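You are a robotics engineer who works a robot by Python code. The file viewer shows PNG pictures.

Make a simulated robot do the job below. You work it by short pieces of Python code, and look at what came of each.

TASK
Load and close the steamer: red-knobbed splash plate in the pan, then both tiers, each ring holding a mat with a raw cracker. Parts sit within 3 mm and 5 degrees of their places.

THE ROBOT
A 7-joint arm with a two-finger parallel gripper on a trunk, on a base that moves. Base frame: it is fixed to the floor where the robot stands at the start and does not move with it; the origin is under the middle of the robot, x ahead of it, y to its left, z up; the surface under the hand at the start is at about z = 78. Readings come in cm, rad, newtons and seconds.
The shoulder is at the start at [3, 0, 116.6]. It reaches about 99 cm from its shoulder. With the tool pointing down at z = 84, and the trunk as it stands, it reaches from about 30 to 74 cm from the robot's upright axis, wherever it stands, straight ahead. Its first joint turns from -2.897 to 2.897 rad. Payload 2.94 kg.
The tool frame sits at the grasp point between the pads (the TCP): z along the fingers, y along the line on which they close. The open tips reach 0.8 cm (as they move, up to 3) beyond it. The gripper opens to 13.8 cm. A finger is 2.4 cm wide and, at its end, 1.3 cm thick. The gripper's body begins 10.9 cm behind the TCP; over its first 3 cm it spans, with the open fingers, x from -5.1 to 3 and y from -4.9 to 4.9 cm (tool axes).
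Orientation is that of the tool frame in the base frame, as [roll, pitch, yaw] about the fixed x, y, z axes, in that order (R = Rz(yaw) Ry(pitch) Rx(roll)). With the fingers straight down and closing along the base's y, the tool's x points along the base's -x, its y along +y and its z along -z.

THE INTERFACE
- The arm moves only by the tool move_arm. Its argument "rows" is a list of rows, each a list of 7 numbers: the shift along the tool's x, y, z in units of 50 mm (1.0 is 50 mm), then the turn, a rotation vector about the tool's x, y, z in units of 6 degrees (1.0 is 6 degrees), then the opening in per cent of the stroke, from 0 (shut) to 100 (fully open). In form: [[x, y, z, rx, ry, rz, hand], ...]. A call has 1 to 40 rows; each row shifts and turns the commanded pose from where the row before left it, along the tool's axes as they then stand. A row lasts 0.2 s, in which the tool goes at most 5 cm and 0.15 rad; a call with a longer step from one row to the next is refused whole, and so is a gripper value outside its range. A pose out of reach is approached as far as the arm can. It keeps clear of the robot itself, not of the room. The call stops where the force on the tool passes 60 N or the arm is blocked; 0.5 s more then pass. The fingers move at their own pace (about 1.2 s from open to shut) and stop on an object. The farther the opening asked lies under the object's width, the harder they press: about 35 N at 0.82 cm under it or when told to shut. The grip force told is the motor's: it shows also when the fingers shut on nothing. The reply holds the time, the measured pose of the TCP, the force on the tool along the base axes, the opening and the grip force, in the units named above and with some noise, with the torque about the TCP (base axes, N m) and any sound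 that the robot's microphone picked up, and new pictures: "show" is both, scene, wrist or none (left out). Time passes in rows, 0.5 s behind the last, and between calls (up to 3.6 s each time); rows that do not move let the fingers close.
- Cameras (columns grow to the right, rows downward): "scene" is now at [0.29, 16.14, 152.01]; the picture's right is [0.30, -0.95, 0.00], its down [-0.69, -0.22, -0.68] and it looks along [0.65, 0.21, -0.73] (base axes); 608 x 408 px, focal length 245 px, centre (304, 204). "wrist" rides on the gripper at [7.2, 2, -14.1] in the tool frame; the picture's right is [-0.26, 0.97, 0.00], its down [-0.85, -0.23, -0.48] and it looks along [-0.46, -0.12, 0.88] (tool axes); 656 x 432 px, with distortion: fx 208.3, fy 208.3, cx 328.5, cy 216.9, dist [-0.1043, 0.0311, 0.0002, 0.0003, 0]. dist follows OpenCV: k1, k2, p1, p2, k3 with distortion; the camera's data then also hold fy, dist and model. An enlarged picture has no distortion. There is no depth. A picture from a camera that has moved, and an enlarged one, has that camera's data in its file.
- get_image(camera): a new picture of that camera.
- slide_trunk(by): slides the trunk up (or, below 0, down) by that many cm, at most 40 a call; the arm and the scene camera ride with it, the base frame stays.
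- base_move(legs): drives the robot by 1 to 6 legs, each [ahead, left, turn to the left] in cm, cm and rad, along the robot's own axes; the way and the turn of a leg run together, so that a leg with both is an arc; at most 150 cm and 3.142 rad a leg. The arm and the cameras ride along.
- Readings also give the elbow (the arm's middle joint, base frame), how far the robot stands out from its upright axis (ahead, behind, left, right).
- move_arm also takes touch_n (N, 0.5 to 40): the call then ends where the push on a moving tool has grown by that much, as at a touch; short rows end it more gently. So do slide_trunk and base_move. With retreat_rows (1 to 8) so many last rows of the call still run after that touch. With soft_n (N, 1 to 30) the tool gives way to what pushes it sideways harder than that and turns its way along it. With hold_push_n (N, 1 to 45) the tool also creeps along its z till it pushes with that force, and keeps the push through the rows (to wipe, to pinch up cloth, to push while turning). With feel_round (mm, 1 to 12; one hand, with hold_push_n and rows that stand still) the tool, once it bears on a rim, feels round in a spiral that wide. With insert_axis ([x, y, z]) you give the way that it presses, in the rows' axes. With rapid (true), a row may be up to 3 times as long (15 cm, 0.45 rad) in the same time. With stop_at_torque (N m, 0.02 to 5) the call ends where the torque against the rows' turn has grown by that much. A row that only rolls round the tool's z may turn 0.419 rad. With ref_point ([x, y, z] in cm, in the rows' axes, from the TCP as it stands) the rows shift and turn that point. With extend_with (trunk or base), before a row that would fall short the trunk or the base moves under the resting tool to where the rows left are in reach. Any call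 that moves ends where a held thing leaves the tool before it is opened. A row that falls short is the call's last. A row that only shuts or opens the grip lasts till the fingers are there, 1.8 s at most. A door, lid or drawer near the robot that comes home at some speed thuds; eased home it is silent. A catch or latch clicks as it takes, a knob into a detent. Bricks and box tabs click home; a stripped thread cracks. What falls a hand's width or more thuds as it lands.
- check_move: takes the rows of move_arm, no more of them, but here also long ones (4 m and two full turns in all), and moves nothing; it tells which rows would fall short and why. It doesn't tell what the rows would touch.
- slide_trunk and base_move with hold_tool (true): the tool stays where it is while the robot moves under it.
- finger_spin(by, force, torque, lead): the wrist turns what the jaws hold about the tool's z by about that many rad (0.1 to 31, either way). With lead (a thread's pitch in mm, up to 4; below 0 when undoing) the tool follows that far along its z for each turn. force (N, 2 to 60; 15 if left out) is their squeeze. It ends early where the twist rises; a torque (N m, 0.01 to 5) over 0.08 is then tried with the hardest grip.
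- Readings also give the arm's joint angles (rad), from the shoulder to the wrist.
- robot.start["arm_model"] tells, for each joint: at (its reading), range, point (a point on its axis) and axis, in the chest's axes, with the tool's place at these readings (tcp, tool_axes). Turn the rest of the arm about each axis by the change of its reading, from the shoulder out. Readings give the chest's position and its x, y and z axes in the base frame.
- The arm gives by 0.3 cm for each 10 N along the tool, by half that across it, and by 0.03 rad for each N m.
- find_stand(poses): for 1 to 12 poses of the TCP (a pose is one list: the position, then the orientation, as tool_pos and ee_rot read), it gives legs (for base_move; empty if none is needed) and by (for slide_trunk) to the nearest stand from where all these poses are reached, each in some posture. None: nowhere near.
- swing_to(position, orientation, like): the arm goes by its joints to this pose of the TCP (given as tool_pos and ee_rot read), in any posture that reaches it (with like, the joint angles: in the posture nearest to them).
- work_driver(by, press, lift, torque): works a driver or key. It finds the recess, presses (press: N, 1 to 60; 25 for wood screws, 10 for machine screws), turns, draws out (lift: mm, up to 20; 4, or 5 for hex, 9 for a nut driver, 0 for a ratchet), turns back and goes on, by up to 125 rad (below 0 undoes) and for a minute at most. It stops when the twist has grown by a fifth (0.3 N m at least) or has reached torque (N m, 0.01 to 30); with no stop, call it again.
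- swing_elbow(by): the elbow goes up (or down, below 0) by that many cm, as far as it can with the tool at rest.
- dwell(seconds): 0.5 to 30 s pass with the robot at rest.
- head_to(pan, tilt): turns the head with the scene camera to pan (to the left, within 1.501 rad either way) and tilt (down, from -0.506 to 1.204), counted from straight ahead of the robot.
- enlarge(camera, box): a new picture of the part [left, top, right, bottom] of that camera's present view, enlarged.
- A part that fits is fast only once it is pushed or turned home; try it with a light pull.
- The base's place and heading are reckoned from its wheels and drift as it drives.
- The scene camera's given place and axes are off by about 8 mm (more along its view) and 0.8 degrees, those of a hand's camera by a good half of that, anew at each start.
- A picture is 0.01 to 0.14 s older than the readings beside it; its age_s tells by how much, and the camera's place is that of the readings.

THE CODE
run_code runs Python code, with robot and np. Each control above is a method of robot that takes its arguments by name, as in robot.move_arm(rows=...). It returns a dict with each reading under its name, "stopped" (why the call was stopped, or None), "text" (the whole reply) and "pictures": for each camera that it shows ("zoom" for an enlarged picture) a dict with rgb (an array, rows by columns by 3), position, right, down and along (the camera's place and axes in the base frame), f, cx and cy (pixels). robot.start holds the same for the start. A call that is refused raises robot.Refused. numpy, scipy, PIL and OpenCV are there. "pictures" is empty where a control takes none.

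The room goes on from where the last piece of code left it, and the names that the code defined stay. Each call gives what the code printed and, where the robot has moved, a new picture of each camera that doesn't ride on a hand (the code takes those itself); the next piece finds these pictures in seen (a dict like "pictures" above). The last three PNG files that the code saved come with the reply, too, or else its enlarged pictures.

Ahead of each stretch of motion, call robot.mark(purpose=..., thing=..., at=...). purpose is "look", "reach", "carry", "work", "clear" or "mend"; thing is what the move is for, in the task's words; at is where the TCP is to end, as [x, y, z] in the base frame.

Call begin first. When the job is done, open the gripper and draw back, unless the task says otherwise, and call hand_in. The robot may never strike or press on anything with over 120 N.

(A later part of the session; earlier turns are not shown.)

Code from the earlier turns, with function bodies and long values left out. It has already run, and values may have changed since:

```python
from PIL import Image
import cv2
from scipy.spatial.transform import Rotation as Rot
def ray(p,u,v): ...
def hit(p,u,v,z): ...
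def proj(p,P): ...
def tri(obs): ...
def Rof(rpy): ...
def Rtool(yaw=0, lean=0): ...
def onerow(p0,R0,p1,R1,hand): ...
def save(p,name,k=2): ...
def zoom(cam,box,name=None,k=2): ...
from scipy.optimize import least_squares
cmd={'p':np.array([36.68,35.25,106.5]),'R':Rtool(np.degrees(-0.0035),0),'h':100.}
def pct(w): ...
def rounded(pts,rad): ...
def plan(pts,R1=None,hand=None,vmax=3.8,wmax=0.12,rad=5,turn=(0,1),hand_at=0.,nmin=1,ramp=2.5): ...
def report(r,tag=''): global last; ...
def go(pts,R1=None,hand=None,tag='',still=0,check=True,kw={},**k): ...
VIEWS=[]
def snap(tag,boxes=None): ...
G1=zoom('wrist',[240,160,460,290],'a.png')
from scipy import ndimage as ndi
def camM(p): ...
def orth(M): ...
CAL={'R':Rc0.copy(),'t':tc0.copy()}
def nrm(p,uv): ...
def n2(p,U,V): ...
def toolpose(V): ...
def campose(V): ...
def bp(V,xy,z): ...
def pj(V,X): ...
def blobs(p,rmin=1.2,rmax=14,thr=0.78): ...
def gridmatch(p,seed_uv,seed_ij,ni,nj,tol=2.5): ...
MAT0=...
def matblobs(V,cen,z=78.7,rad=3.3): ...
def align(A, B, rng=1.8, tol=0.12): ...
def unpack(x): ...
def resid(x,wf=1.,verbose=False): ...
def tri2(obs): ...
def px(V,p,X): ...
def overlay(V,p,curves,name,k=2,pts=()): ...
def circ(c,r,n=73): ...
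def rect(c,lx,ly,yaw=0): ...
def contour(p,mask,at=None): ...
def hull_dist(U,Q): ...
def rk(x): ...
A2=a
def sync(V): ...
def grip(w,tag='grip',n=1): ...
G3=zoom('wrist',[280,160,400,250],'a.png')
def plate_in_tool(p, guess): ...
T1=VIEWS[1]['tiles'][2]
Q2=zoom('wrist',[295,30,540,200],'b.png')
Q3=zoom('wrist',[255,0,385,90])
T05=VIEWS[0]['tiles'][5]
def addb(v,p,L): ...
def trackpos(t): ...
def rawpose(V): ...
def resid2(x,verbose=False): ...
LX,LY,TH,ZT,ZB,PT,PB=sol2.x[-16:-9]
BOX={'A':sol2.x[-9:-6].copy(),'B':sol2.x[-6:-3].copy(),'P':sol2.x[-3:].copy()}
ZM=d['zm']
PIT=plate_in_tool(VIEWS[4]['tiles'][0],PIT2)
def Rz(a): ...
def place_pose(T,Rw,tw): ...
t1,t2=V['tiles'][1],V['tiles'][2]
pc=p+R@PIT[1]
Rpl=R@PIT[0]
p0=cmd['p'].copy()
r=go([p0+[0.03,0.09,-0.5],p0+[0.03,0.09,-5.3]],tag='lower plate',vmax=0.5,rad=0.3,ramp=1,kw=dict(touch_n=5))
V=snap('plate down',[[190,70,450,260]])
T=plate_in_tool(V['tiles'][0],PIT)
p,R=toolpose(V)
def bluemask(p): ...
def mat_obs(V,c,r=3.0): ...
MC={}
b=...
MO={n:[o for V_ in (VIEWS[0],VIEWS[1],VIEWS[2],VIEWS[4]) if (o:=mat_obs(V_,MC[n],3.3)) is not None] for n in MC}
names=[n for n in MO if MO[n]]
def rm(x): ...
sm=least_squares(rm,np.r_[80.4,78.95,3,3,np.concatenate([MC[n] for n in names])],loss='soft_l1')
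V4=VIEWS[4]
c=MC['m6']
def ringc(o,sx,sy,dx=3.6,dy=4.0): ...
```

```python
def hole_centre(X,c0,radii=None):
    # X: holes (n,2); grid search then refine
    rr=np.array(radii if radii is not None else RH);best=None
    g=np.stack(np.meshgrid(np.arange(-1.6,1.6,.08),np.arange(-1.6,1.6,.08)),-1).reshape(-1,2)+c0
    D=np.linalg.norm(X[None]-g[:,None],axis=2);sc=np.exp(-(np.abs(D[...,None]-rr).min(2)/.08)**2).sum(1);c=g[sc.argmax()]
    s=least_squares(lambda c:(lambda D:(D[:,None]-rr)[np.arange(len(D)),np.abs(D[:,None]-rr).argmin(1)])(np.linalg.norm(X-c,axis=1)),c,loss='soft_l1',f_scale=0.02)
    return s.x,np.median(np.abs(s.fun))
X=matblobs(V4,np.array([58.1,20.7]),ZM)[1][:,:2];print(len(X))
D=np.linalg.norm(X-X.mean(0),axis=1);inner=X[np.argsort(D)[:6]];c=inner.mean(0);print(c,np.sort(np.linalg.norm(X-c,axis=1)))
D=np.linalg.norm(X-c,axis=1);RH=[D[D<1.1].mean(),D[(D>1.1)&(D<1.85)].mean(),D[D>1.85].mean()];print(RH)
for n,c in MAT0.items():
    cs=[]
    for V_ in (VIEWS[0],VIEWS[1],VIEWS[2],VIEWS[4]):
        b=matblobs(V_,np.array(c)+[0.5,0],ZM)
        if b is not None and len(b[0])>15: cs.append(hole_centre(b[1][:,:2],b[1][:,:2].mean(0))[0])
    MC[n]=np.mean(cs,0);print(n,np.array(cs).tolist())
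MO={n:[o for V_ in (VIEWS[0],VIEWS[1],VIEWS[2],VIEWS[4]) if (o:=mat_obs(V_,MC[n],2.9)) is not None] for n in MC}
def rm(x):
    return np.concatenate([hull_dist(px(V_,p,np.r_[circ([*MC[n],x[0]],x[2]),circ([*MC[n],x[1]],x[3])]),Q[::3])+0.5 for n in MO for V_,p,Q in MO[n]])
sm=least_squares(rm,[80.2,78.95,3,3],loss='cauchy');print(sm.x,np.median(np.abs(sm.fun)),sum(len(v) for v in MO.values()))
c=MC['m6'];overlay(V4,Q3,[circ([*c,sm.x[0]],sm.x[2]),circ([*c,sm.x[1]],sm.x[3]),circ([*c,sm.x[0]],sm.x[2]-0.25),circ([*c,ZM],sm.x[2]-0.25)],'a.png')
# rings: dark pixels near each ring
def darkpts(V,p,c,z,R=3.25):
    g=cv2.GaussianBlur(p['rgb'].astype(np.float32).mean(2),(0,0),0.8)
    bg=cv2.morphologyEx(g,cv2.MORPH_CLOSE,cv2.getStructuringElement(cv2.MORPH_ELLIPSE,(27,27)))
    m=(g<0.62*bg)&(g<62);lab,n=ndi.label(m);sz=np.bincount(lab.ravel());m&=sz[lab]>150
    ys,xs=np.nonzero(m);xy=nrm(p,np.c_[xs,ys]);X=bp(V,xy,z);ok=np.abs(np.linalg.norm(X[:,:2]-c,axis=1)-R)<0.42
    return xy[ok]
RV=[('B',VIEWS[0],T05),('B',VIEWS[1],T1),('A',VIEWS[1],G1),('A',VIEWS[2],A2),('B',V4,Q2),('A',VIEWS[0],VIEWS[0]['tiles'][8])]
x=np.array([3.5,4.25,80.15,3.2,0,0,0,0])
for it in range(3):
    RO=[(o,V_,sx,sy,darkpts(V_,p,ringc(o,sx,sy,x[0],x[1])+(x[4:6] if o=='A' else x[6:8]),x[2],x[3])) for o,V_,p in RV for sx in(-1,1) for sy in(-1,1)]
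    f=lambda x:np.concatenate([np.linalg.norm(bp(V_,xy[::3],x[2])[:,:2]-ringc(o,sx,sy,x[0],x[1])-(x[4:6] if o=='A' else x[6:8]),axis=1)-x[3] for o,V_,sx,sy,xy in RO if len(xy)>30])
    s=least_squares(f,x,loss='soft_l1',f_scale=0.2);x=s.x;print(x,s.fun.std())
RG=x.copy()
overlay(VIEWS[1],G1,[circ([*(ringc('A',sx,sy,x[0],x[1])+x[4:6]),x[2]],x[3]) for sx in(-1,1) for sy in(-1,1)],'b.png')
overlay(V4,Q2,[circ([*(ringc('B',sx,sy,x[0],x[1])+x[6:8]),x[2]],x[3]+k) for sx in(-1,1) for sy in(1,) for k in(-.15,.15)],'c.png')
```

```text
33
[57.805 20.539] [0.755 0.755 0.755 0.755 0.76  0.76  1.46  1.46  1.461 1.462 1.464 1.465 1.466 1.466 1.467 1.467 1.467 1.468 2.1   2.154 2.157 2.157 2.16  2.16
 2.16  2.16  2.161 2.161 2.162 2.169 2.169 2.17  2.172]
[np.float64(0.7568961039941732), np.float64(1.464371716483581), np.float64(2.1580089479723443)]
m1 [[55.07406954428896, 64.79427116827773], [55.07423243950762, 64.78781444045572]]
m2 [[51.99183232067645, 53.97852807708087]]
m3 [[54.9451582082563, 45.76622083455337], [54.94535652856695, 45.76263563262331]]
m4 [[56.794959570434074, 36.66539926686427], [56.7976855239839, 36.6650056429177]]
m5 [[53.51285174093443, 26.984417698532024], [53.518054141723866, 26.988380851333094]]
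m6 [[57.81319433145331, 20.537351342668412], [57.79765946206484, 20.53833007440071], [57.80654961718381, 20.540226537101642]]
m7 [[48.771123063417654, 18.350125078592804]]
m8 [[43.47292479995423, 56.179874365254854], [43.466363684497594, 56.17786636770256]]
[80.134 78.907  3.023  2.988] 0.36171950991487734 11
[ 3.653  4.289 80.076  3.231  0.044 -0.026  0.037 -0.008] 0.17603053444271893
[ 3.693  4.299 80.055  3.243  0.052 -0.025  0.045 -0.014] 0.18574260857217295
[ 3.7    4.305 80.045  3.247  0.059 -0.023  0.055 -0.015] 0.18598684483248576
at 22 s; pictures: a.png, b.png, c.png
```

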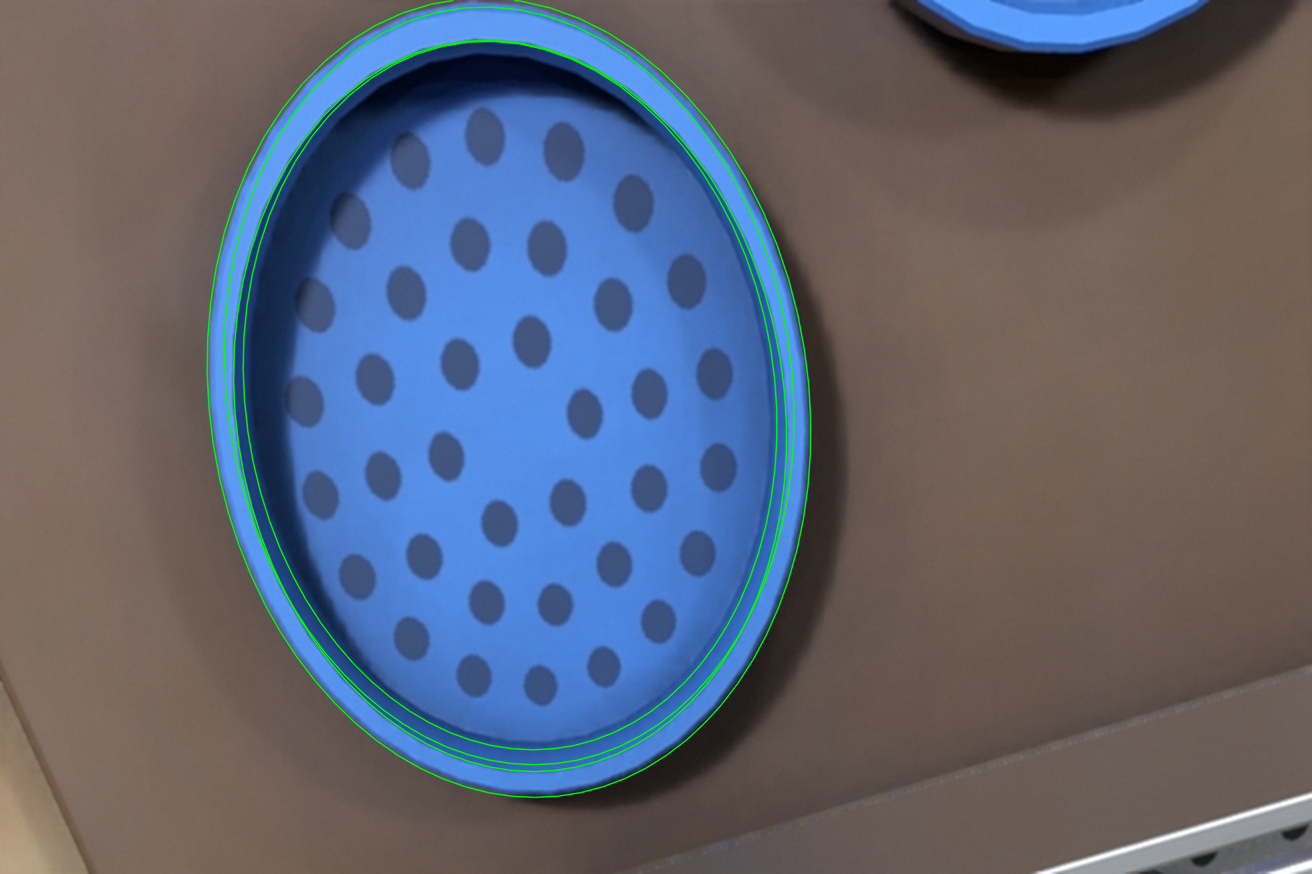

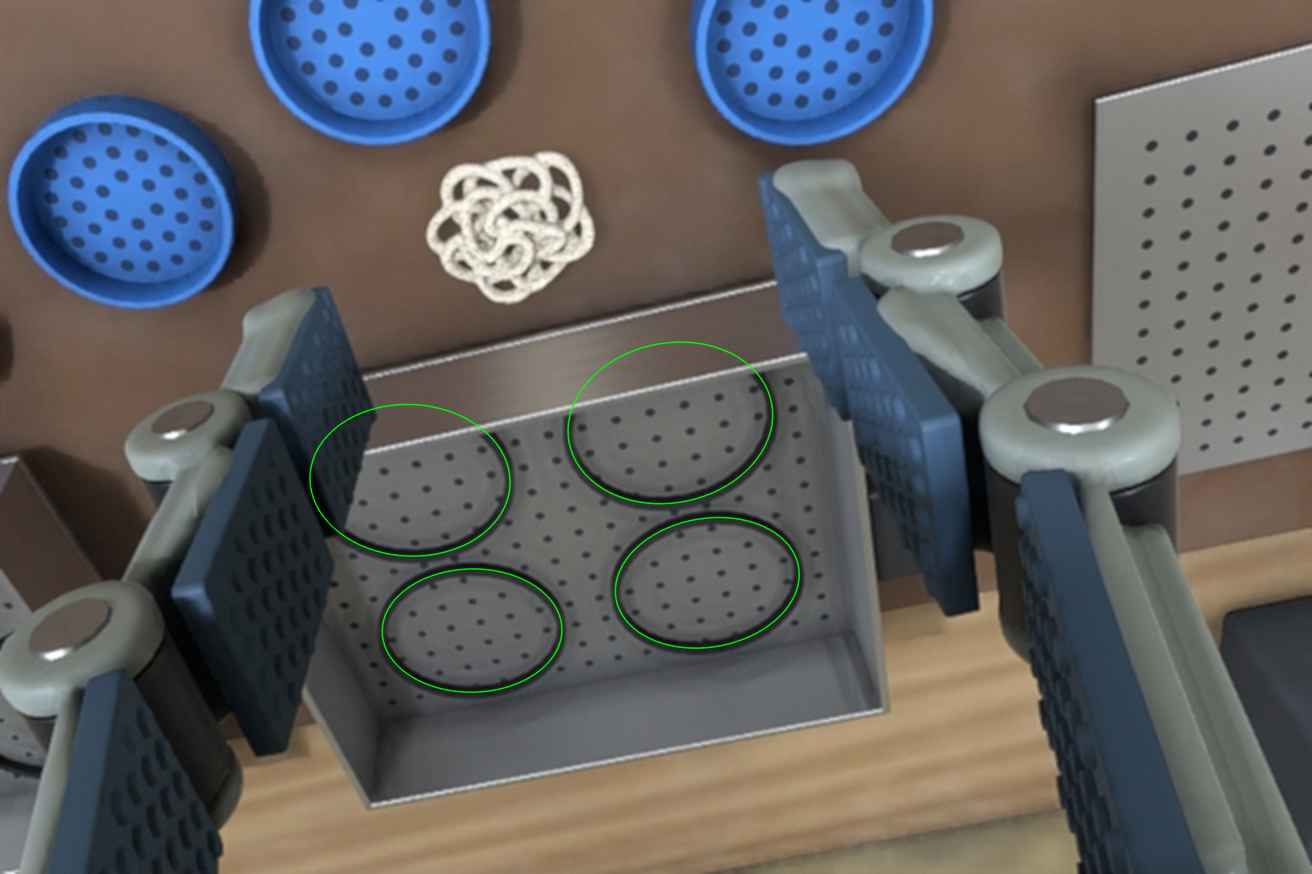

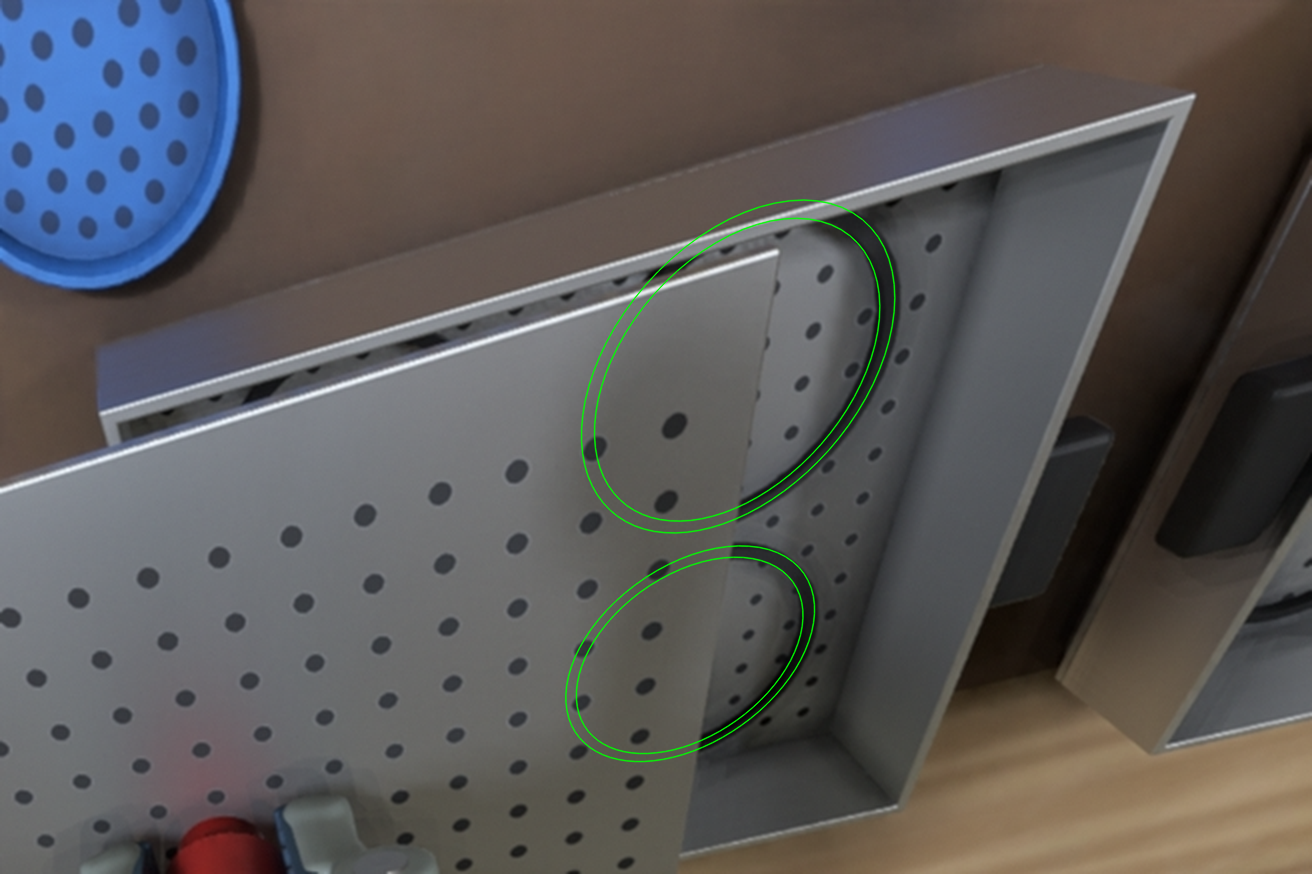

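```python
for o,k in(('A',4),('B',6)): print(o,BOX[o],RG[k:k+2])
def tierholes(V,p,o,z):
    if '_G' not in p: p['_G']=blobs(p,rmin=1.0,thr=0.8)
    B=p['_G']
    if len(B)==0: return np.zeros((0,2)),np.zeros((0,2))
    xy=nrm(p,B[:,:2]);X=bp(V,xy,z);b=BOX[o];L=((X-[b[0],b[1],0])@Rz(b[2]))[:,:2]
    sm_=cv2.blur(p['rgb'],(9,9)).astype(float)[B[:,1].astype(int),B[:,0].astype(int)]
    ok=(np.abs(L[:,0])<7.2)&(np.abs(L[:,1])<8.8)&(sm_[:,2]<1.3*sm_[:,0])&(sm_[:,0]<1.15*sm_[:,2])
    return xy[ok],L[ok]
for z in(79.7,79.8,79.9,80.0):
    print(z,[ (len(L),np.round(np.angle(np.exp(2j*np.pi*L/1.1).mean(0))/2/np.pi*1.1,3).tolist(),np.round(np.abs(np.exp(2j*np.pi*L/1.1).mean(0)).min(),2)) for o,V_,p in RV if o=='B' and p is not Q2 or o=='A' for xy,L in [tierholes(V_,p,o,z)]])
def rectify(V,p,c,z,half=3.5,res=0.02):
    g=np.arange(-half,half,res);A_,B_=np.meshgrid(-g,-g,indexing='ij') # rows: -x down ; cols: -y right
    U=px(V,p,np.c_[c[0]+A_.ravel(),c[1]+B_.ravel(),np.full(A_.size,z)]).astype(np.float32).reshape(*A_.shape,2)
    return cv2.remap(p['rgb'],U[...,0],U[...,1],cv2.INTER_CUBIC)
def besttile(V,c,z,r):
    best=None
    for p in V['tiles']:
        U=px(V,p,circ([c[0],c[1],z],r,17));h,w=p['rgb'].shape[:2]
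        if U.min()<1 or U[:,0].max()>w-2 or U[:,1].max()>h-2: continue
        if best is None or p['f']>best['f']: best=p
    return best
CR0={'c1':(73.3,69.3),'c2':(58.3,55.9),'c3':(42.5,63.0),'c4':(45.7,47.9),'c5':(40.8,42.5),'c6':(45.5,36.6),'c7':(45.5,25.1),'c8':(40.5,19.6)}
rows=[]
for V_ in VIEWS[:3]:
    row=[]
    for n,c in CR0.items():
        p=besttile(V_,c,79.2,2.6)
        row.append(cv2.resize(rectify(V_,p,c,79.2),(175,175),interpolation=cv2.INTER_AREA) if p is not None else np.zeros((175,175,3),np.uint8))
    rows.append(np.hstack(row))
Image.fromarray(np.vstack(rows)).save('a.png')
```

```text
A [70.154 54.543 -0.011] [ 0.059 -0.023]
B [69.891 29.032 -0.012] [ 0.055 -0.015]
code31:12: RuntimeWarning: Mean of empty slice.
  print(z,[ (len(L),np.round(np.angle(np.exp(2j*np.pi*L/1.1).mean(0))/2/np.pi*1.1,3).tolist(),np.round(np.abs(np.exp(2j*np.pi*L/1.1).mean(0)).min(),2)) for o,V_,p in RV if o=='B' and p is not Q2 or o=='A' for xy,L in [tierholes(V_,p,o,z)]])
numpy/_core/_methods.py:136: RuntimeWarning: invalid value encountered in divide
  ret = um.true_divide(
79.7 [(19, [0.342, 0.425], np.float64(0.97)), (20, [0.312, 0.249], np.float64(0.95)), (6, [0.302, 0.452], np.float64(0.97)), (0, [nan, nan], np.float64(nan)), (9, [0.346, -0.531], np.float64(0.98))]
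79.8 [(19, [0.244, 0.446], np.float64(0.99)), (20, [0.227, 0.352], np.float64(0.98)), (6, [0.215, 0.458], np.float64(0.99)), (0, [nan, nan], np.float64(nan)), (9, [0.253, 0.526], np.float64(0.99))]
79.9 [(19, [0.146, 0.466], np.float64(1.0)), (20, [0.141, 0.455], np.float64(1.0)), (6, [0.129, 0.464], np.float64(1.0)), (0, [nan, nan], np.float64(nan)), (9, [0.16, 0.484], np.float64(1.0))]
80.0 [(19, [0.047, 0.487], np.float64(1.0)), (20, [0.055, -0.542], np.float64(1.0)), (6, [0.042, 0.47], np.float64(0.99)), (0, [nan, nan], np.float64(nan)), (9, [0.067, 0.442], np.float64(1.0))]
at 22 s; pictures: a.png
```

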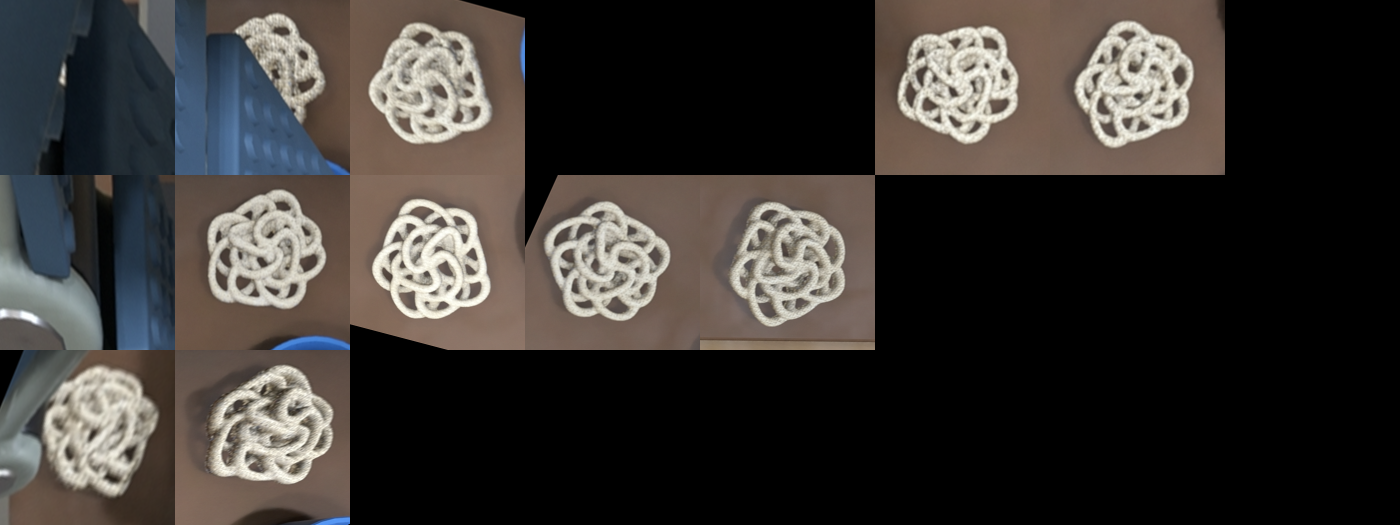

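```python
X=matblobs(V4,MC['m6'],ZM)[1][:,:2]-MC['m6'];D=np.linalg.norm(X,axis=1);an=np.degrees(np.arctan2(X[:,1],X[:,0]))
for r_ in RH: print(np.round(np.sort(an[np.abs(D-r_)<0.2]),1))
def blobs(p,rmin=1.0,rmax=16,thr=0.82,ks=None):
    g=p['rgb'].astype(np.float32).max(2);g=ndi.gaussian_filter(g,0.6)
    ks=ks or int(np.clip(p['f']*0.034,13,41))//2*2+1
    bg=cv2.morphologyEx(g,cv2.MORPH_CLOSE,cv2.getStructuringElement(cv2.MORPH_ELLIPSE,(ks,ks)))
    bg=ndi.gaussian_filter(bg,1.2);q=g/np.maximum(bg,1);out=[]
    for th in(thr,thr-0.1,thr-0.2):
        lab,n=ndi.label(q<th)
        for i,sl in enumerate(ndi.find_objects(lab)):
            mm=lab[sl]==i+1;a=mm.sum()
            if a<np.pi*rmin**2+1 or a>np.pi*rmax**2: continue
            if sl[0].start<2 or sl[1].start<2 or sl[0].stop>g.shape[0]-2 or sl[1].stop>g.shape[1]-2: continue
            if q[sl][mm].min()>th-0.04: continue
            ys,xs=np.nonzero(mm);wt=np.minimum(th+0.03-q[sl][mm],0.12)
            C=np.cov(np.stack([xs,ys]),bias=True)+np.eye(2)/12;ev=np.linalg.eigvalsh(C)
            if ev[1]/ev[0]>6 or abs(a/(4*np.pi*np.sqrt(ev[0]*ev[1]))-1)>0.07: continue
            u=(xs*wt).sum()/wt.sum()+sl[1].start;v=(ys*wt).sum()/wt.sum()+sl[0].start
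            if all((u-o[0])**2+(v-o[1])**2>(o[2]+1)**2 for o in out): out.append((u,v,np.sqrt(a/np.pi)))
    return np.array(out).reshape(-1,3)
def tierholes(V,p,o,z):
    B=blobs(p);xy=nrm(p,B[:,:2]);X=bp(V,xy,z);b=BOX[o];L=((X-[b[0],b[1],0])@Rz(b[2]))[:,:2]
    ok=(np.abs(L[:,0])<7.2)&(np.abs(L[:,1])<8.8);return xy[ok],L[ok]
TH_={o:[] for o in 'AB'}
for o,V_,p in RV:
    xy,L=tierholes(V_,p,o,79.91);ph=np.array([0.14,0.466]);e=(L-ph+0.55)%1.1-0.55;ok=np.abs(e).max(1)<0.12
    if p is Q2: ok&=L[:,1]>3.5
    print(o,V_['tag'],len(L),ok.sum(),np.median(e[ok],0),e[ok].std(0),np.round((L[ok]-ph)/1.1).min(0),np.round((L[ok]-ph)/1.1).max(0))
    TH_[o].append((V_,xy[ok],np.round((L[ok]-ph)/1.1)))
for o in 'AB':
    def f(x): return np.concatenate([(bp(V_,xy,x[3])[:,:2]-x[:2]-(np.c_[ij*1.1+[0.09,0.48],0*ij[:,0]]@Rz(x[2]).T)[:,:2]).ravel() for V_,xy,ij in TH_[o]])
    s=least_squares(f,[*BOX[o],79.91],loss='soft_l1',f_scale=0.02);print(o,s.x,np.median(np.abs(s.fun)));BOX[o+'g']=s.x.copy()
```

```text
[-151.   -91.6  -32.1   29.1   88.6  147.9]
[-151.4 -121.6  -91.6  -61.5  -31.6   -1.5   28.6   58.5   88.5  118.5  148.4  178.5]
[-171.4  -91.5  -71.8  -51.6  -31.7  -11.6    8.5   28.7   48.6   68.8   88.5  108.2  128.4  148.2  168.4]
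B start 127 127 [-0.004  0.012] [0.008 0.011] [-4. -8.] [6. 7.]
B mid 83 82 [-0.005 -0.001] [0.007 0.012] [-4. -8.] [6. 5.]
A mid 114 113 [-0.02   0.007] [0.008 0.01 ] [-4. -8.] [6. 7.]
A preplate 29 29 [-0.025  0.027] [0.009 0.012] [-4. -8.] [6. 3.]
B plate near pan 71 29 [-0.033  0.017] [0.007 0.019] [-5.  4.] [6. 7.]
A start 110 109 [0.014 0.012] [0.008 0.023] [-4. -8.] [6. 7.]
A [70.2   54.54  -0.011 79.908] 0.012549176696292408
B [69.92  29.031 -0.011 79.925] 0.005133620066211708
at 22 s; pictures: none, as the robot has not moved
```

```python
ZF=79.915;ZMAT0=78.9
def tipext(w): return 2.99-7+np.sqrt(49-(w/2-1.83)**2)
MT=np.array([[r_*np.cos(a),r_*np.sin(a),0] for r_,n in zip(RH,(6,12,18)) for a in np.arange(n)*2*np.pi/n])
GI=np.array([[1.1*i+0.09,1.1*j+0.48,0] for i in range(-6,7) for j in range(-8,8)])
def pxT(p,Xt):
    c=(Xt-CAL['t'])@CAL['R'];return c[:,:2]/c[:,2:]*p['f']+[p['cx'],p['cy']]
def isblue(p,B):
    s=cv2.blur(p['rgb'],(15,15)).astype(float)[B[:,1].astype(int),B[:,0].astype(int)];return s[:,2]>1.45*s[:,0]
def getB(p):
    if '_BB' not in p:
        B=blobs(p);p['_BB']=(B,isblue(p,B) if len(B) else np.zeros(0,bool))
    return p['_BB']
def fitmodel(ps,L,R,t,blue,tols,rprior=0.02,tprior=0.5):
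    # L model points, pose (R,t) in tool frame; tols in cm
    R0,t0=R,t
    for tol in tols:
        M=[]
        for p in ps:
            B,bl=getB(p);B=B[bl==blue][:,:2]
            if len(B)==0: continue
            Xt=L@R.T+t;dep=((Xt-CAL['t'])@CAL['R'])[:,2];U=pxT(p,Xt);D=np.linalg.norm(U[:,None]-B[None],axis=2)
            ok=(D.min(1)*dep/p['f']<tol)&(dep>3);M.append((p,L[ok],B[D.argmin(1)[ok]]))
        def f(x):
            Rn=Rot.from_rotvec(x[:3]).as_matrix()@R;tn=t+x[3:]
            return np.concatenate([((pxT(p,l@Rn.T+tn)-b)/p['f']/0.0005).ravel() for p,l,b in M]+[Rot.from_matrix(Rn@R0.T).as_rotvec()/rprior,(tn-t0)/tprior])
        s=least_squares(f,np.zeros(6),loss='cauchy',f_scale=max(1,tol*25));R=Rot.from_rotvec(s.x[:3]).as_matrix()@R;t=t+s.x[3:]
    n=sum(len(m[1]) for m in M);return R,t,n,(np.sqrt((s.fun[:-6]**2).mean())*0.5 if n else 9)
def loc_tier(V,o,ps=None,z=None):
    p,R=rawpose(V);b=BOX[o+'g'];Rw=Rz(b[2]);tw=np.array([b[0],b[1],ZF if z is None else z])
    Rr,tr,n,e=fitmodel(ps or V['tiles'],GI,R.T@Rw,R.T@(tw-p),False,(0.33,0.15,0.06,0.03),rprior=0.005,tprior=0.3)
    Rt=Rw@Rr.T;pt=tw-Rt@tr;V['fit']=(pt,Rt)
    print(f'  tier fit n={n} e={e:.2f}mrad  tool-cmd={pt-V["cp"]} rot={np.round(1000*Rot.from_matrix(Rt@V["cR"].T).as_rotvec())}')
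    return n,e
def mat_in_tool(ps,Rg,tg,rng=0.5):
    # Rg: guess orientation (z up), tg: guess centre of the mat's floor, both in tool frame
    Xs=[]
    for p in ps:
        B,bl=getB(p);B=B[bl][:,:2]
        if len(B)==0: continue
        dd=np.c_[nrm(p,B),np.ones(len(B))]@CAL['R'].T;nz=Rg[:,2];Xs.append(((CAL['t']+dd*(((tg-CAL['t'])@nz)/(dd@nz))[:,None]-tg)@Rg)[:,:2])
    X=np.concatenate(Xs);X=X[np.linalg.norm(X,axis=1)<2.3+rng];best=(0,)
    g=np.stack(np.meshgrid(np.arange(-rng,rng+.01,.05),np.arange(-rng,rng+.01,.05)),-1).reshape(-1,2)
    for a in np.radians(np.arange(0,60,2)):
        M=(MT@Rz(a).T)[:,:2];D=np.linalg.norm(X[None,:,None]-g[:,None,None]-M[None,None],axis=3).min(2);sc=np.exp(-(D/0.08)**2).sum(1)
        if sc.max()>best[0]: best=(sc.max(),a,g[sc.argmax()])
    R,t,n,e=fitmodel(ps,MT,Rg@Rz(best[1]),tg+Rg@np.r_[best[2],0],True,(0.15,0.06,0.03),rprior=0.05)
    return R,t,n,e,len(X)
def boxaround(X,m=6):
    U=pxT({'f':208.3,'cx':328.5,'cy':216.9},X);xy=(U-[328.5,216.9])/208.3;r2=(xy**2).sum(1,keepdims=True);r2=np.minimum(r2,2.2);U=xy*(1-.1043*r2+.0311*r2*r2)*208.3+[328.5,216.9]
    return [max(0,U[:,0].min()-m),max(0,U[:,1].min()-m),min(655,U[:,0].max()+m),min(431,U[:,1].max()+m)]
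def boxworld(c,r):
    return boxaround((circ(c,r,17)-cmd['p'])@cmd['R'])
def pinch_pose(n,side,R):
    # side=+1: pinch the mat's +y wall
    tip=np.r_[MC[n],ZM+0.40]+R[:,1]*side*2.75;return tip-R[:,2]*tipext(0.48)
def matcheck(V,cw,ps=None,rng=0.5):
    p,R=toolpose(V);Rm,tm,n,e,nx=mat_in_tool(ps or V['tiles'][:1],R.T,R.T@(np.array(cw)-p),rng)
    tilt=(R@Rm)[:,2]
    print(f'  mat n={n}/{nx} e={e:.2f} in tool={tm} world={p+R@tm} tilt deg={np.degrees(tilt[:2])}');return Rm,tm
robot.mark(purpose='clear',thing='red-knobbed splash plate',at=[67.5,1.0,91.0])
grip(3.8,'open')
RM=Rtool(-0.6,4)
gp=pinch_pose('m6',1,RM)
robot.mark(purpose='reach',thing='mat',at=[float(x) for x in gp])
p0=cmd['p']
r=go([p0+[-1.2,0,7.5],gp+[0,0,7.5],gp+[0,0,1.8]],RM,pct(1.5),tag='to m6',turn=(0.15,0.85),hand_at=0.25,rad=4)
V=snap('pre m6',[boxworld([*MC['m6'],ZM],3.2),[280,160,400,250],[250,210,500,330]]);save(V['full'],'a.png');save(V['tiles'][0],'b.png');save(V['tiles'][1],'c.png')
Rm,tm=matcheck(V,[*MC['m6'],ZM])
```

```text
[open] t=22.4 pos=[68.91  0.04 83.73] err=[-0.056 -0.012  0.01 ] rerr=[-3. -2.  1.]mrad F=[0.7, -1.0, 0.0] T=[0.01, 0.03, 0.02] w=3.78 gf=0.1 chestz=116.68 stop=None ['mean force: [0.03, 0.25, 0.21]', "joints allow a turn about the tool's z of: [4.014, -2.618]"]
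[to m6] t=25.1 pos=[57.57 23.26 84.14] err=[-0.069 -0.031 -0.064] rerr=[ 2. -2.  4.]mrad F=[1.0, -0.3, -0.2] T=[-0.01, 0.02, 0.0] w=1.52 gf=0.0 chestz=116.68 stop=None ["joints allow a turn about the tool's z of: [4.014, -3.491]"]
  mat n=19/21 e=0.20 in tool=[ 0.103 -2.744  4.818] world=[57.77  20.522 79.296] tilt deg=[0.553 0.152]
at 25 s; pictures: scene, a.png, b.png, c.png
```

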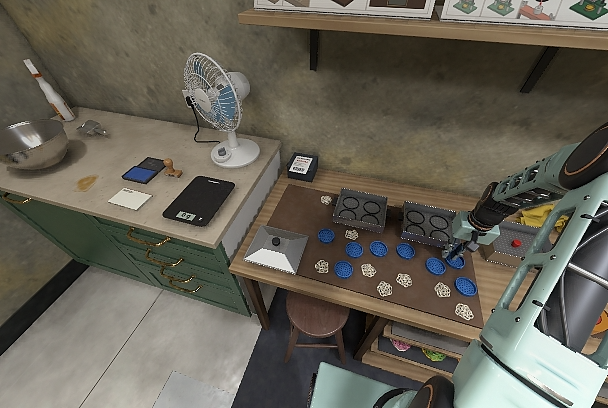

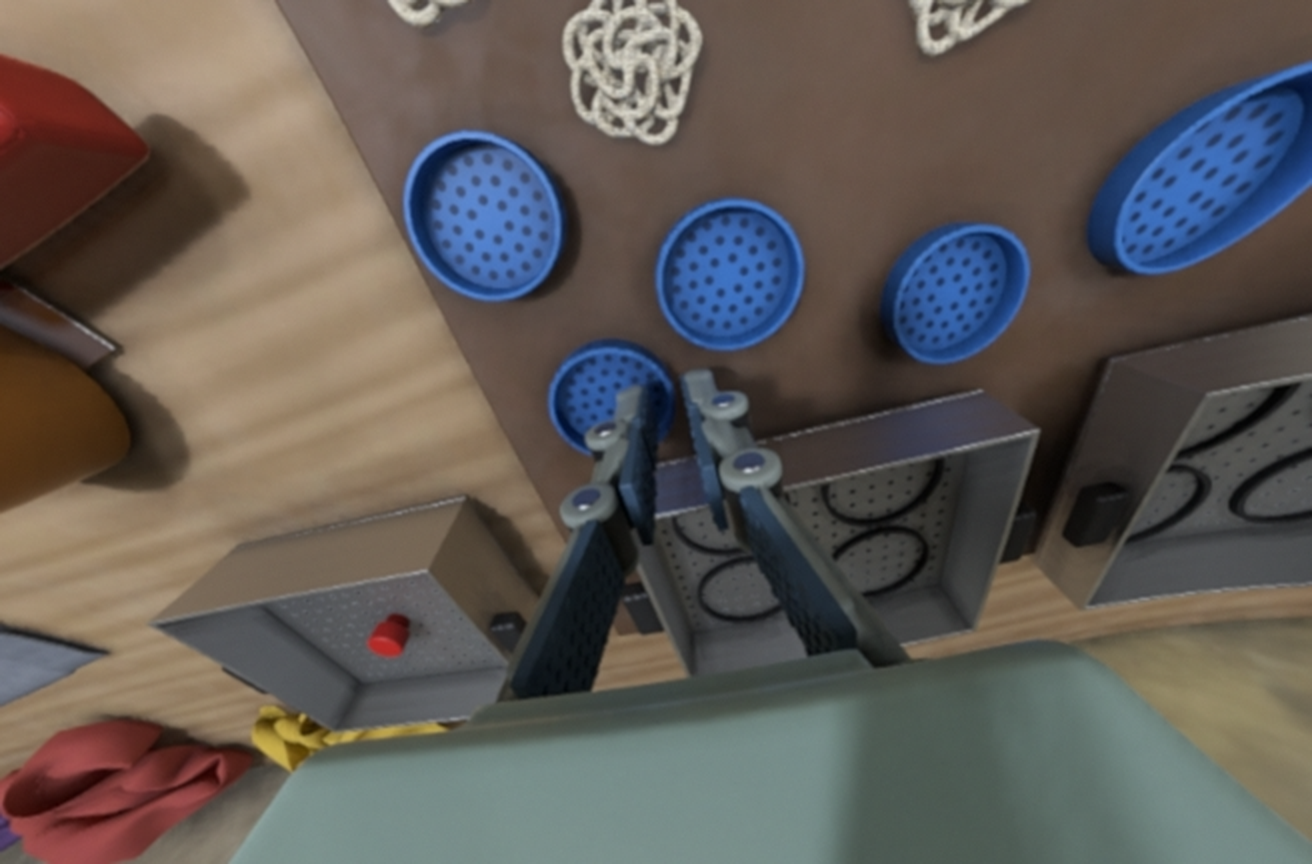

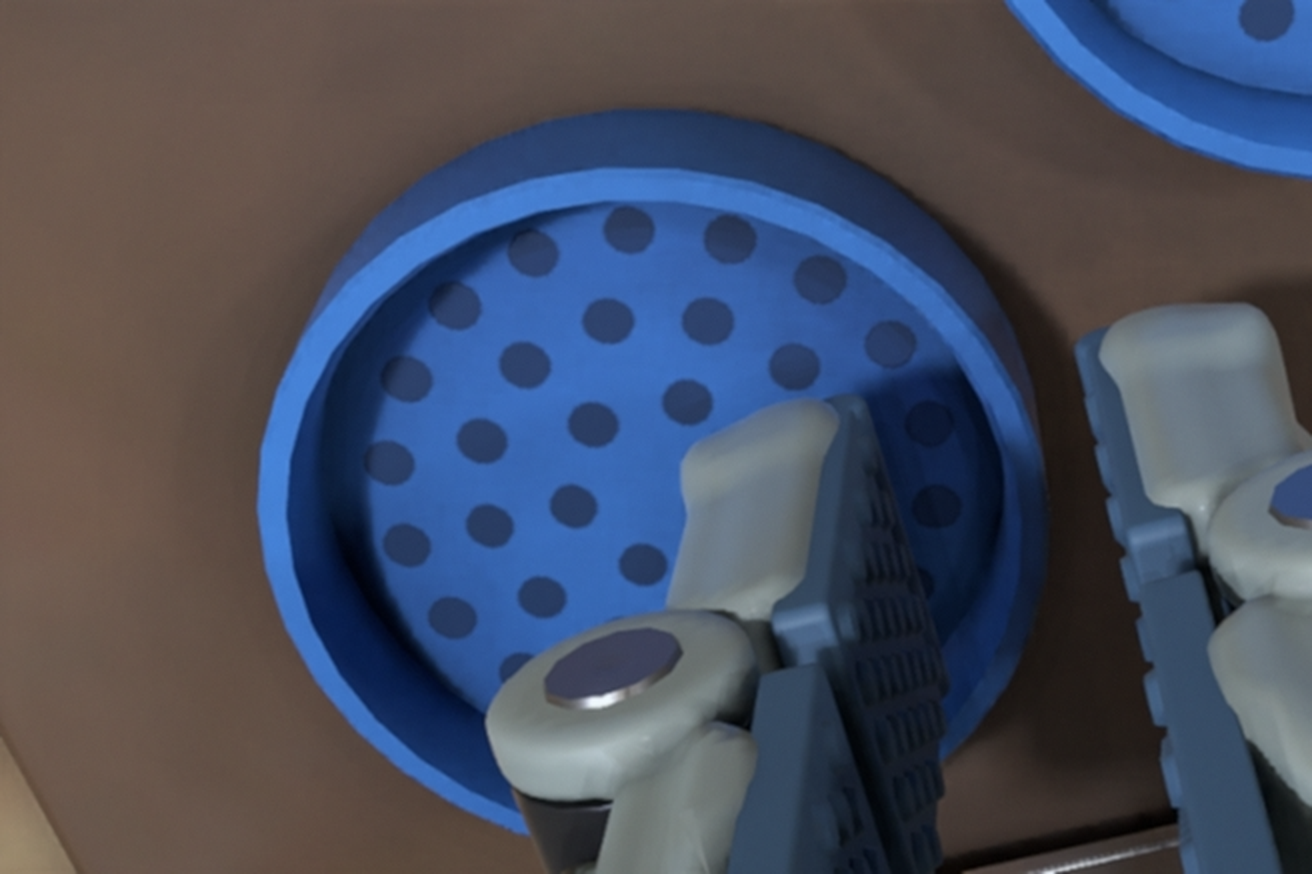

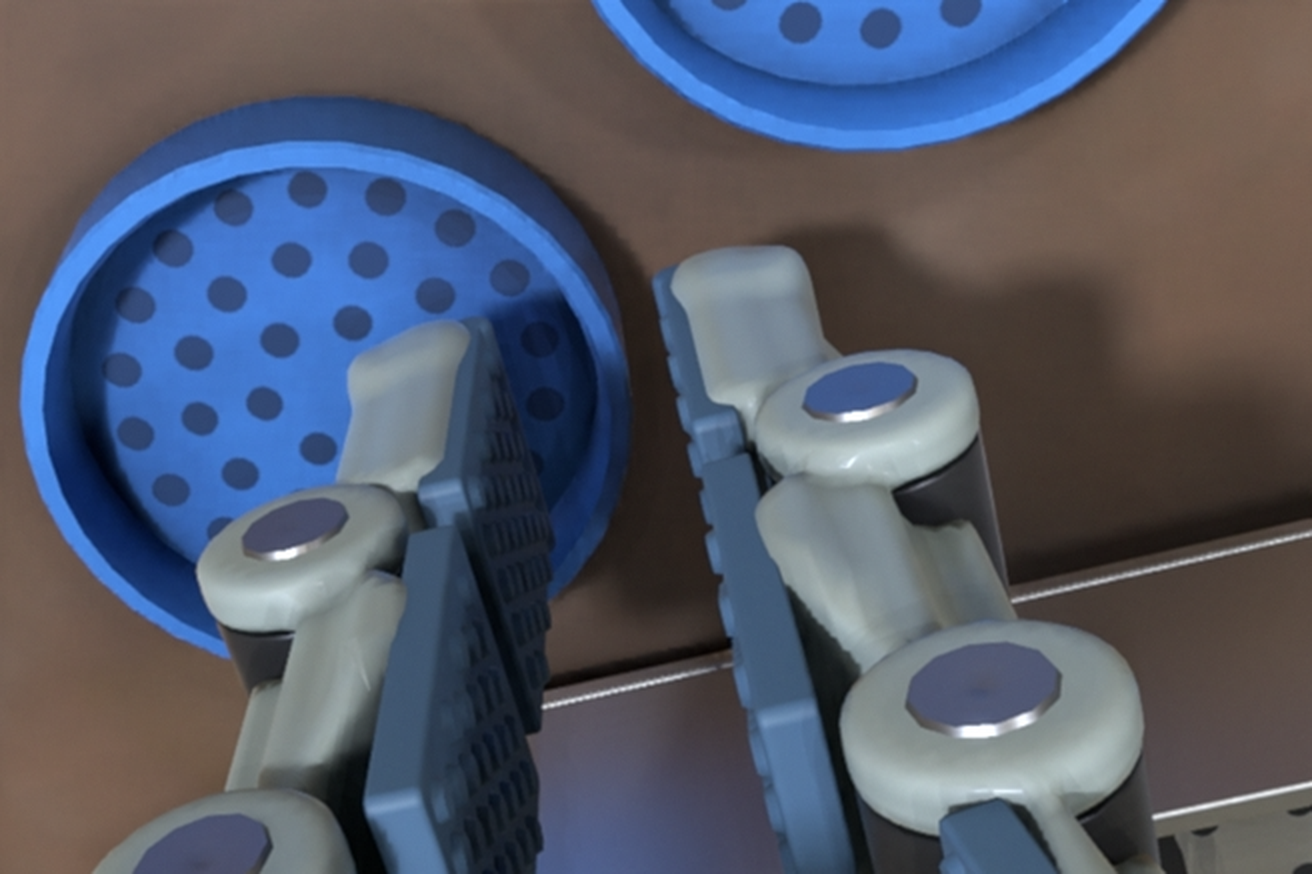

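```python
def capz(p,U,W):
    dd=CAL['R']@np.r_[n2(p,U,W),1];X=CAL['t']+dd*(1.338-CAL['t'][0])/dd[0];return X,X[2]+3.667
t=V['tiles'][1];print(capz(t,860,390),capz(t,295,526),tipext(1.52));print(capz(G3,914,372),capz(G3,245,535),tipext(2.4))
# phases of the mats on the board, from the first views
MPH={}
for n in MC:
    Xs=np.concatenate([b[1][:,:2] for V_ in VIEWS[:2] if (b:=matblobs(V_,MC[n],ZM,2.4)) is not None and len(b[0])])-MC[n]
    a=np.radians(np.arange(0,60,.25));sc=[np.exp(-(np.linalg.norm(Xs[:,None]-(MT@Rz(x).T)[None,:,:2],axis=2).min(1)/0.05)**2).sum() for x in a];MPH[n]=a[np.argmax(sc)]
ONB=set(MC)
def loc_mats(V,ps=None):
    p,R=rawpose(V);L=np.concatenate([MT@Rz(MPH[n]).T+[*MC[n],ZM] for n in ONB])-p
    Rr,tr,n,e=fitmodel(ps or V['tiles'],L,R.T,np.zeros(3),True,(0.3,0.15,0.06,0.03),rprior=0.005,tprior=0.3)
    Rt=Rr.T;pt=p-Rt@tr;V['fit']=(pt,Rt)
    print(f'  mats fit n={n} e={e:.2f}  tool-cmd={pt-V["cp"]} rot={np.round(1000*Rot.from_matrix(Rt@V["cR"].T).as_rotvec())}');return n,e
V['tiles']+=[zoom('wrist',[190,55,410,185]),zoom('wrist',[420,90,540,190])]
loc_mats(V);f1=V['fit'];loc_tier(V,'B',[V['tiles'][2]]);V['fit']=f1
C7=zoom('wrist',[260,0,380,80],'a.png');V['tiles'].append(C7)
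off,_=sync(V)
r=go([gp-off],tag='down',vmax=1.0)
r=grip(0,'pinch')
V=snap('pinch m6',[boxworld([*MC['m6'],ZM],3.2),[190,55,410,185],[420,90,560,200]]);save(V['tiles'][0],'b.png')
ONB.discard('m6');loc_mats(V,V['tiles'][1:])
Rm,tm=matcheck(V,[*MC['m6'],ZM])
```

```text
(array([ 1.338,  2.124, -0.843]), np.float64(2.8237262389132045)) (array([ 1.338, -2.121, -0.824]), np.float64(2.8426199440068363)) 2.9077380696294073
(array([ 1.338,  2.527, -0.764]), np.float64(2.903290639022167)) (array([ 1.338, -2.519, -0.771]), np.float64(2.895913386665786)) 2.9615923575607894
  mats fit n=156 e=0.44  tool-cmd=[-0.068 -0.004 -0.157] rot=[ 3. -3.  4.]
  tier fit n=81 e=0.19mrad  tool-cmd=[-0.07   0.001 -0.162] rot=[ 2. -5.  3.]
[down] t=26.0 pos=[57.58 23.19 82.45] err=[-0.127 -0.104 -0.111] rerr=[ 2. -4.  4.]mrad F=[-0.2, -0.1, 0.6] T=[-0.01, 0.01, 0.0] w=1.52 gf=0.1 chestz=116.68 stop=None ["joints allow a turn about the tool's z of: [4.014, -3.491]"]
[pinch] t=26.7 pos=[57.58 23.2  82.43] err=[-0.127 -0.094 -0.131] rerr=[1. 4. 6.]mrad F=[-0.5, -0.2, -0.6] T=[-0.02, -0.02, -0.01] w=0.52 gf=33.5 chestz=116.68 stop=None ['mean force: [0.1, 0.08, 0.19]', "joints allow a turn about the tool's z of: [4.014, -3.491]"]
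  mats fit n=97 e=0.46  tool-cmd=[-0.055 -0.118 -0.107] rot=[-1.  5.  4.]
  mat n=15/19 e=0.23 in tool=[ 0.048 -2.723  3.133] world=[57.788 20.449 79.326] tilt deg=[0.492 0.245]
at 27 s; pictures: scene, a.png, b.png
```

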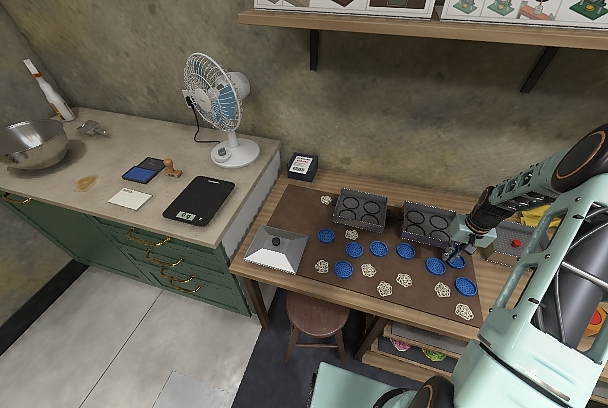

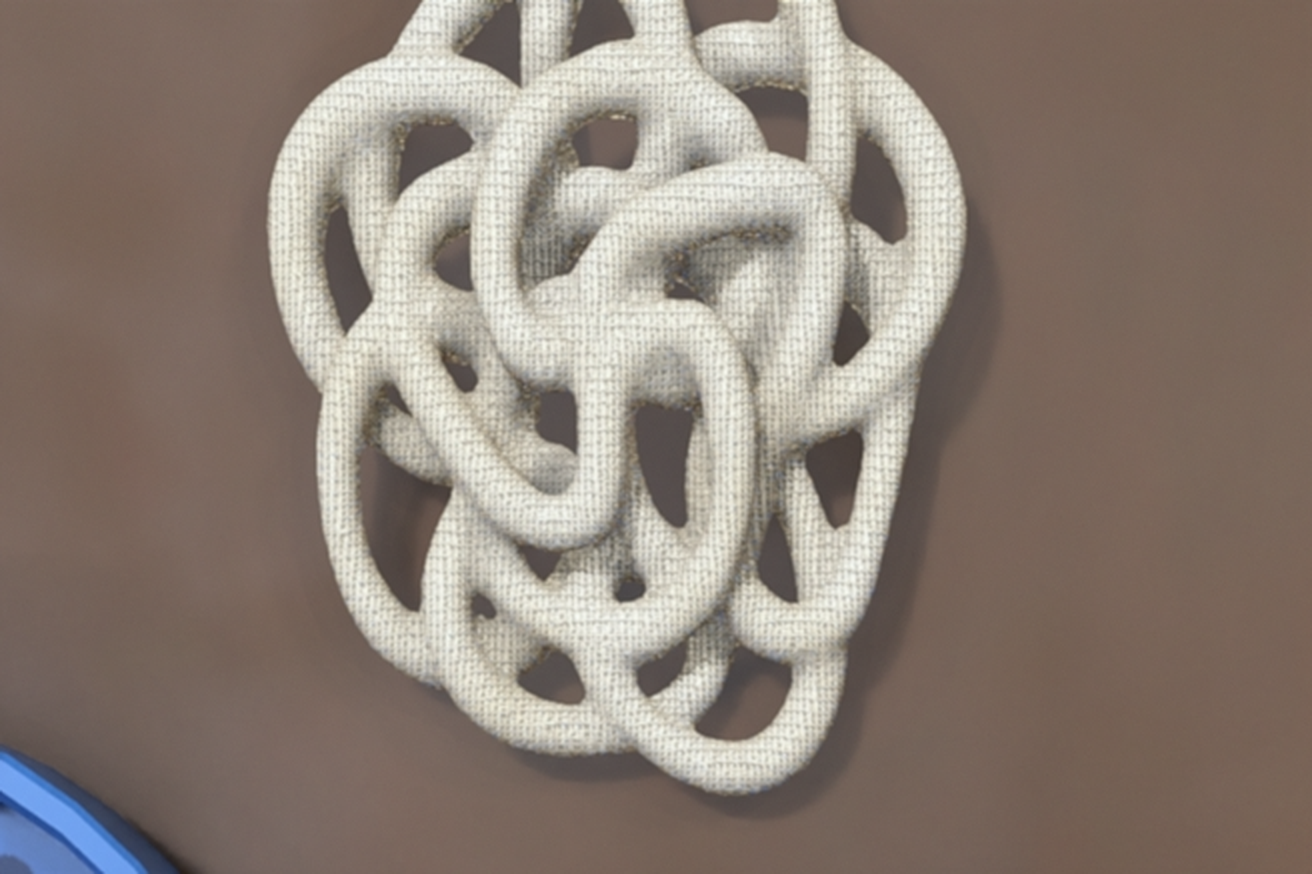

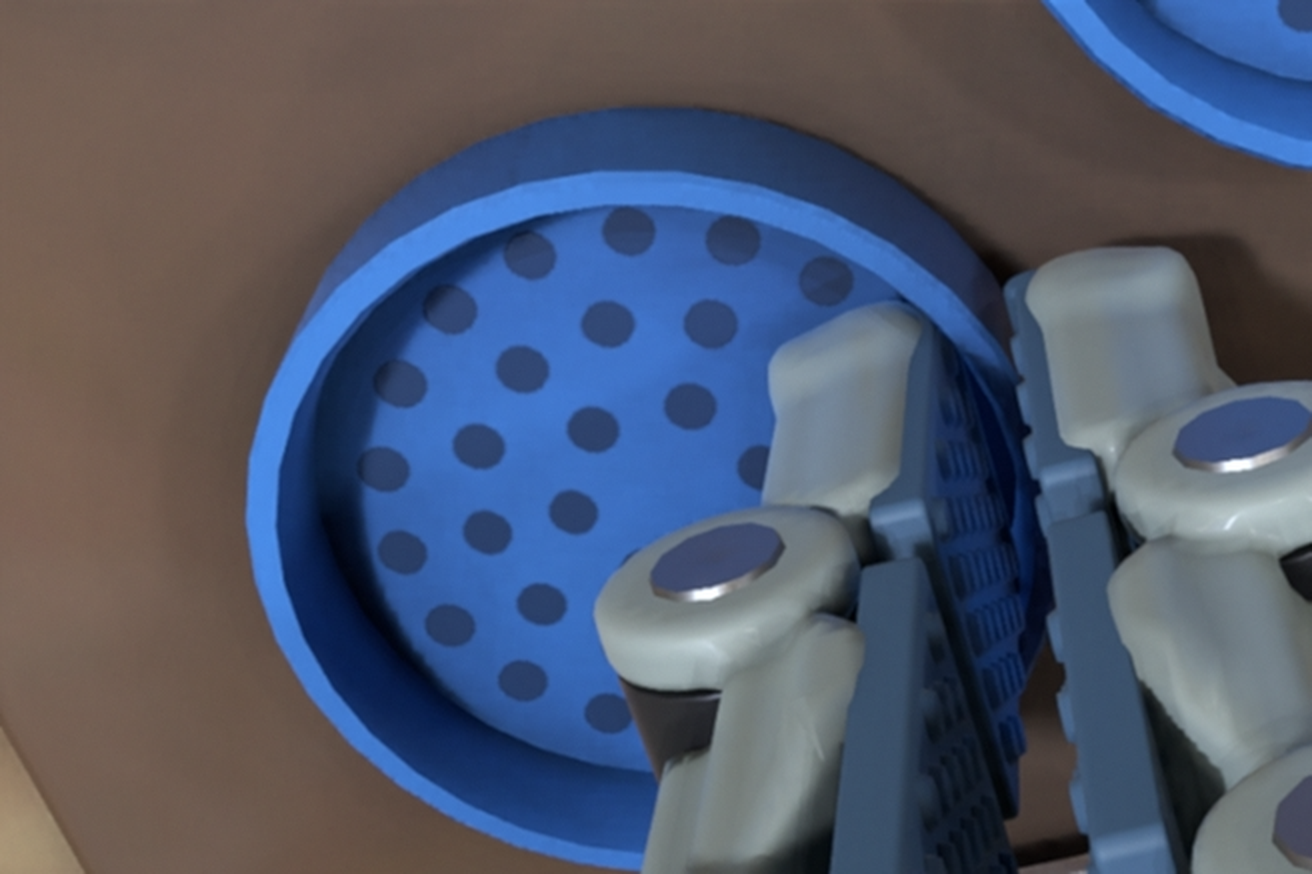

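```python
def ringpos(o,sx,sy):
    b=BOX[o+'g'];return b[:2]+(Rz(b[2])@[sx*3.7,sy*4.3,0])[:2]
def mat_hover(o,sx,sy,Rm,tm,R,h=0.85):
    return np.r_[ringpos(o,sx,sy),ZF+0.3+h]-R@tm
def ring_view(o,sx,sy,tag):
    c=ringpos(o,sx,sy);b=BOX[o+'g']
    V=snap(tag,[boxworld([*c,ZF+1],3.5),boxaround((rect([b[0],b[1],ZF],14,17,b[2])-cmd['p'])@cmd['R'],2),boxworld([*ringpos(o,-1,-sy),ZF],4),boxworld([*ringpos(o,-1,sy),ZF],4),boxworld([*ringpos(o,1,-sy),ZF],4)])
    loc_tier(V,o,V['tiles'][1:]);return V
hp=mat_hover('B',1,-1,Rm,tm,RM)
robot.mark(purpose='carry',thing='mat',at=[float(x) for x in hp-[0,0,.85]])
p0=cmd['p']
r=go([p0+[0,0,7],np.r_[hp[:2],p0[2]+7],hp],tag='to ring',rad=3,vmax=3.4)
V=ring_view('B',1,-1,'hover m6')
p,R=toolpose(V);Rm,tm=matcheck(V,p+R@tm,rng=0.25)
c=ringpos('B',1,-1);print('ring',c,'offset',(p+R@tm)[:2]-c)
overlay(V,V['tiles'][1],[circ([*ringpos('B',sx,sy),80.25],k) for sx in(-1,1) for sy in(-1,1) for k in(3.12,3.38)],'a.png')
overlay(V,V['tiles'][2],[circ([*ringpos('B',-1,1),z_],k) for k,z_ in((3.12,80.25),(3.38,80.25))],'b.png');save(V['tiles'][0],'c.png')
```

```text
[to ring] t=29.4 pos=[73.41 27.45 84.07] err=[-0.02   0.035 -0.124] rerr=[-2.  4.  6.]mrad F=[0.3, -0.5, -0.7] T=[-0.01, 0.04, 0.0] w=0.52 gf=33.3 chestz=116.68 stop=None ["joints allow a turn about the tool's z of: [3.491, -3.142]"]
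  tier fit n=310 e=0.37mrad  tool-cmd=[-0.043 -0.002  0.045] rot=[-0.  3.  3.]
  mat n=14/18 e=0.30 in tool=[ 0.034 -2.742  3.166] world=[73.544 24.669 81.078] tilt deg=[0.265 0.388]
ring [73.572 24.69 ] offset [-0.028 -0.022]
at 29 s; pictures: scene, a.png, b.png, c.png
```

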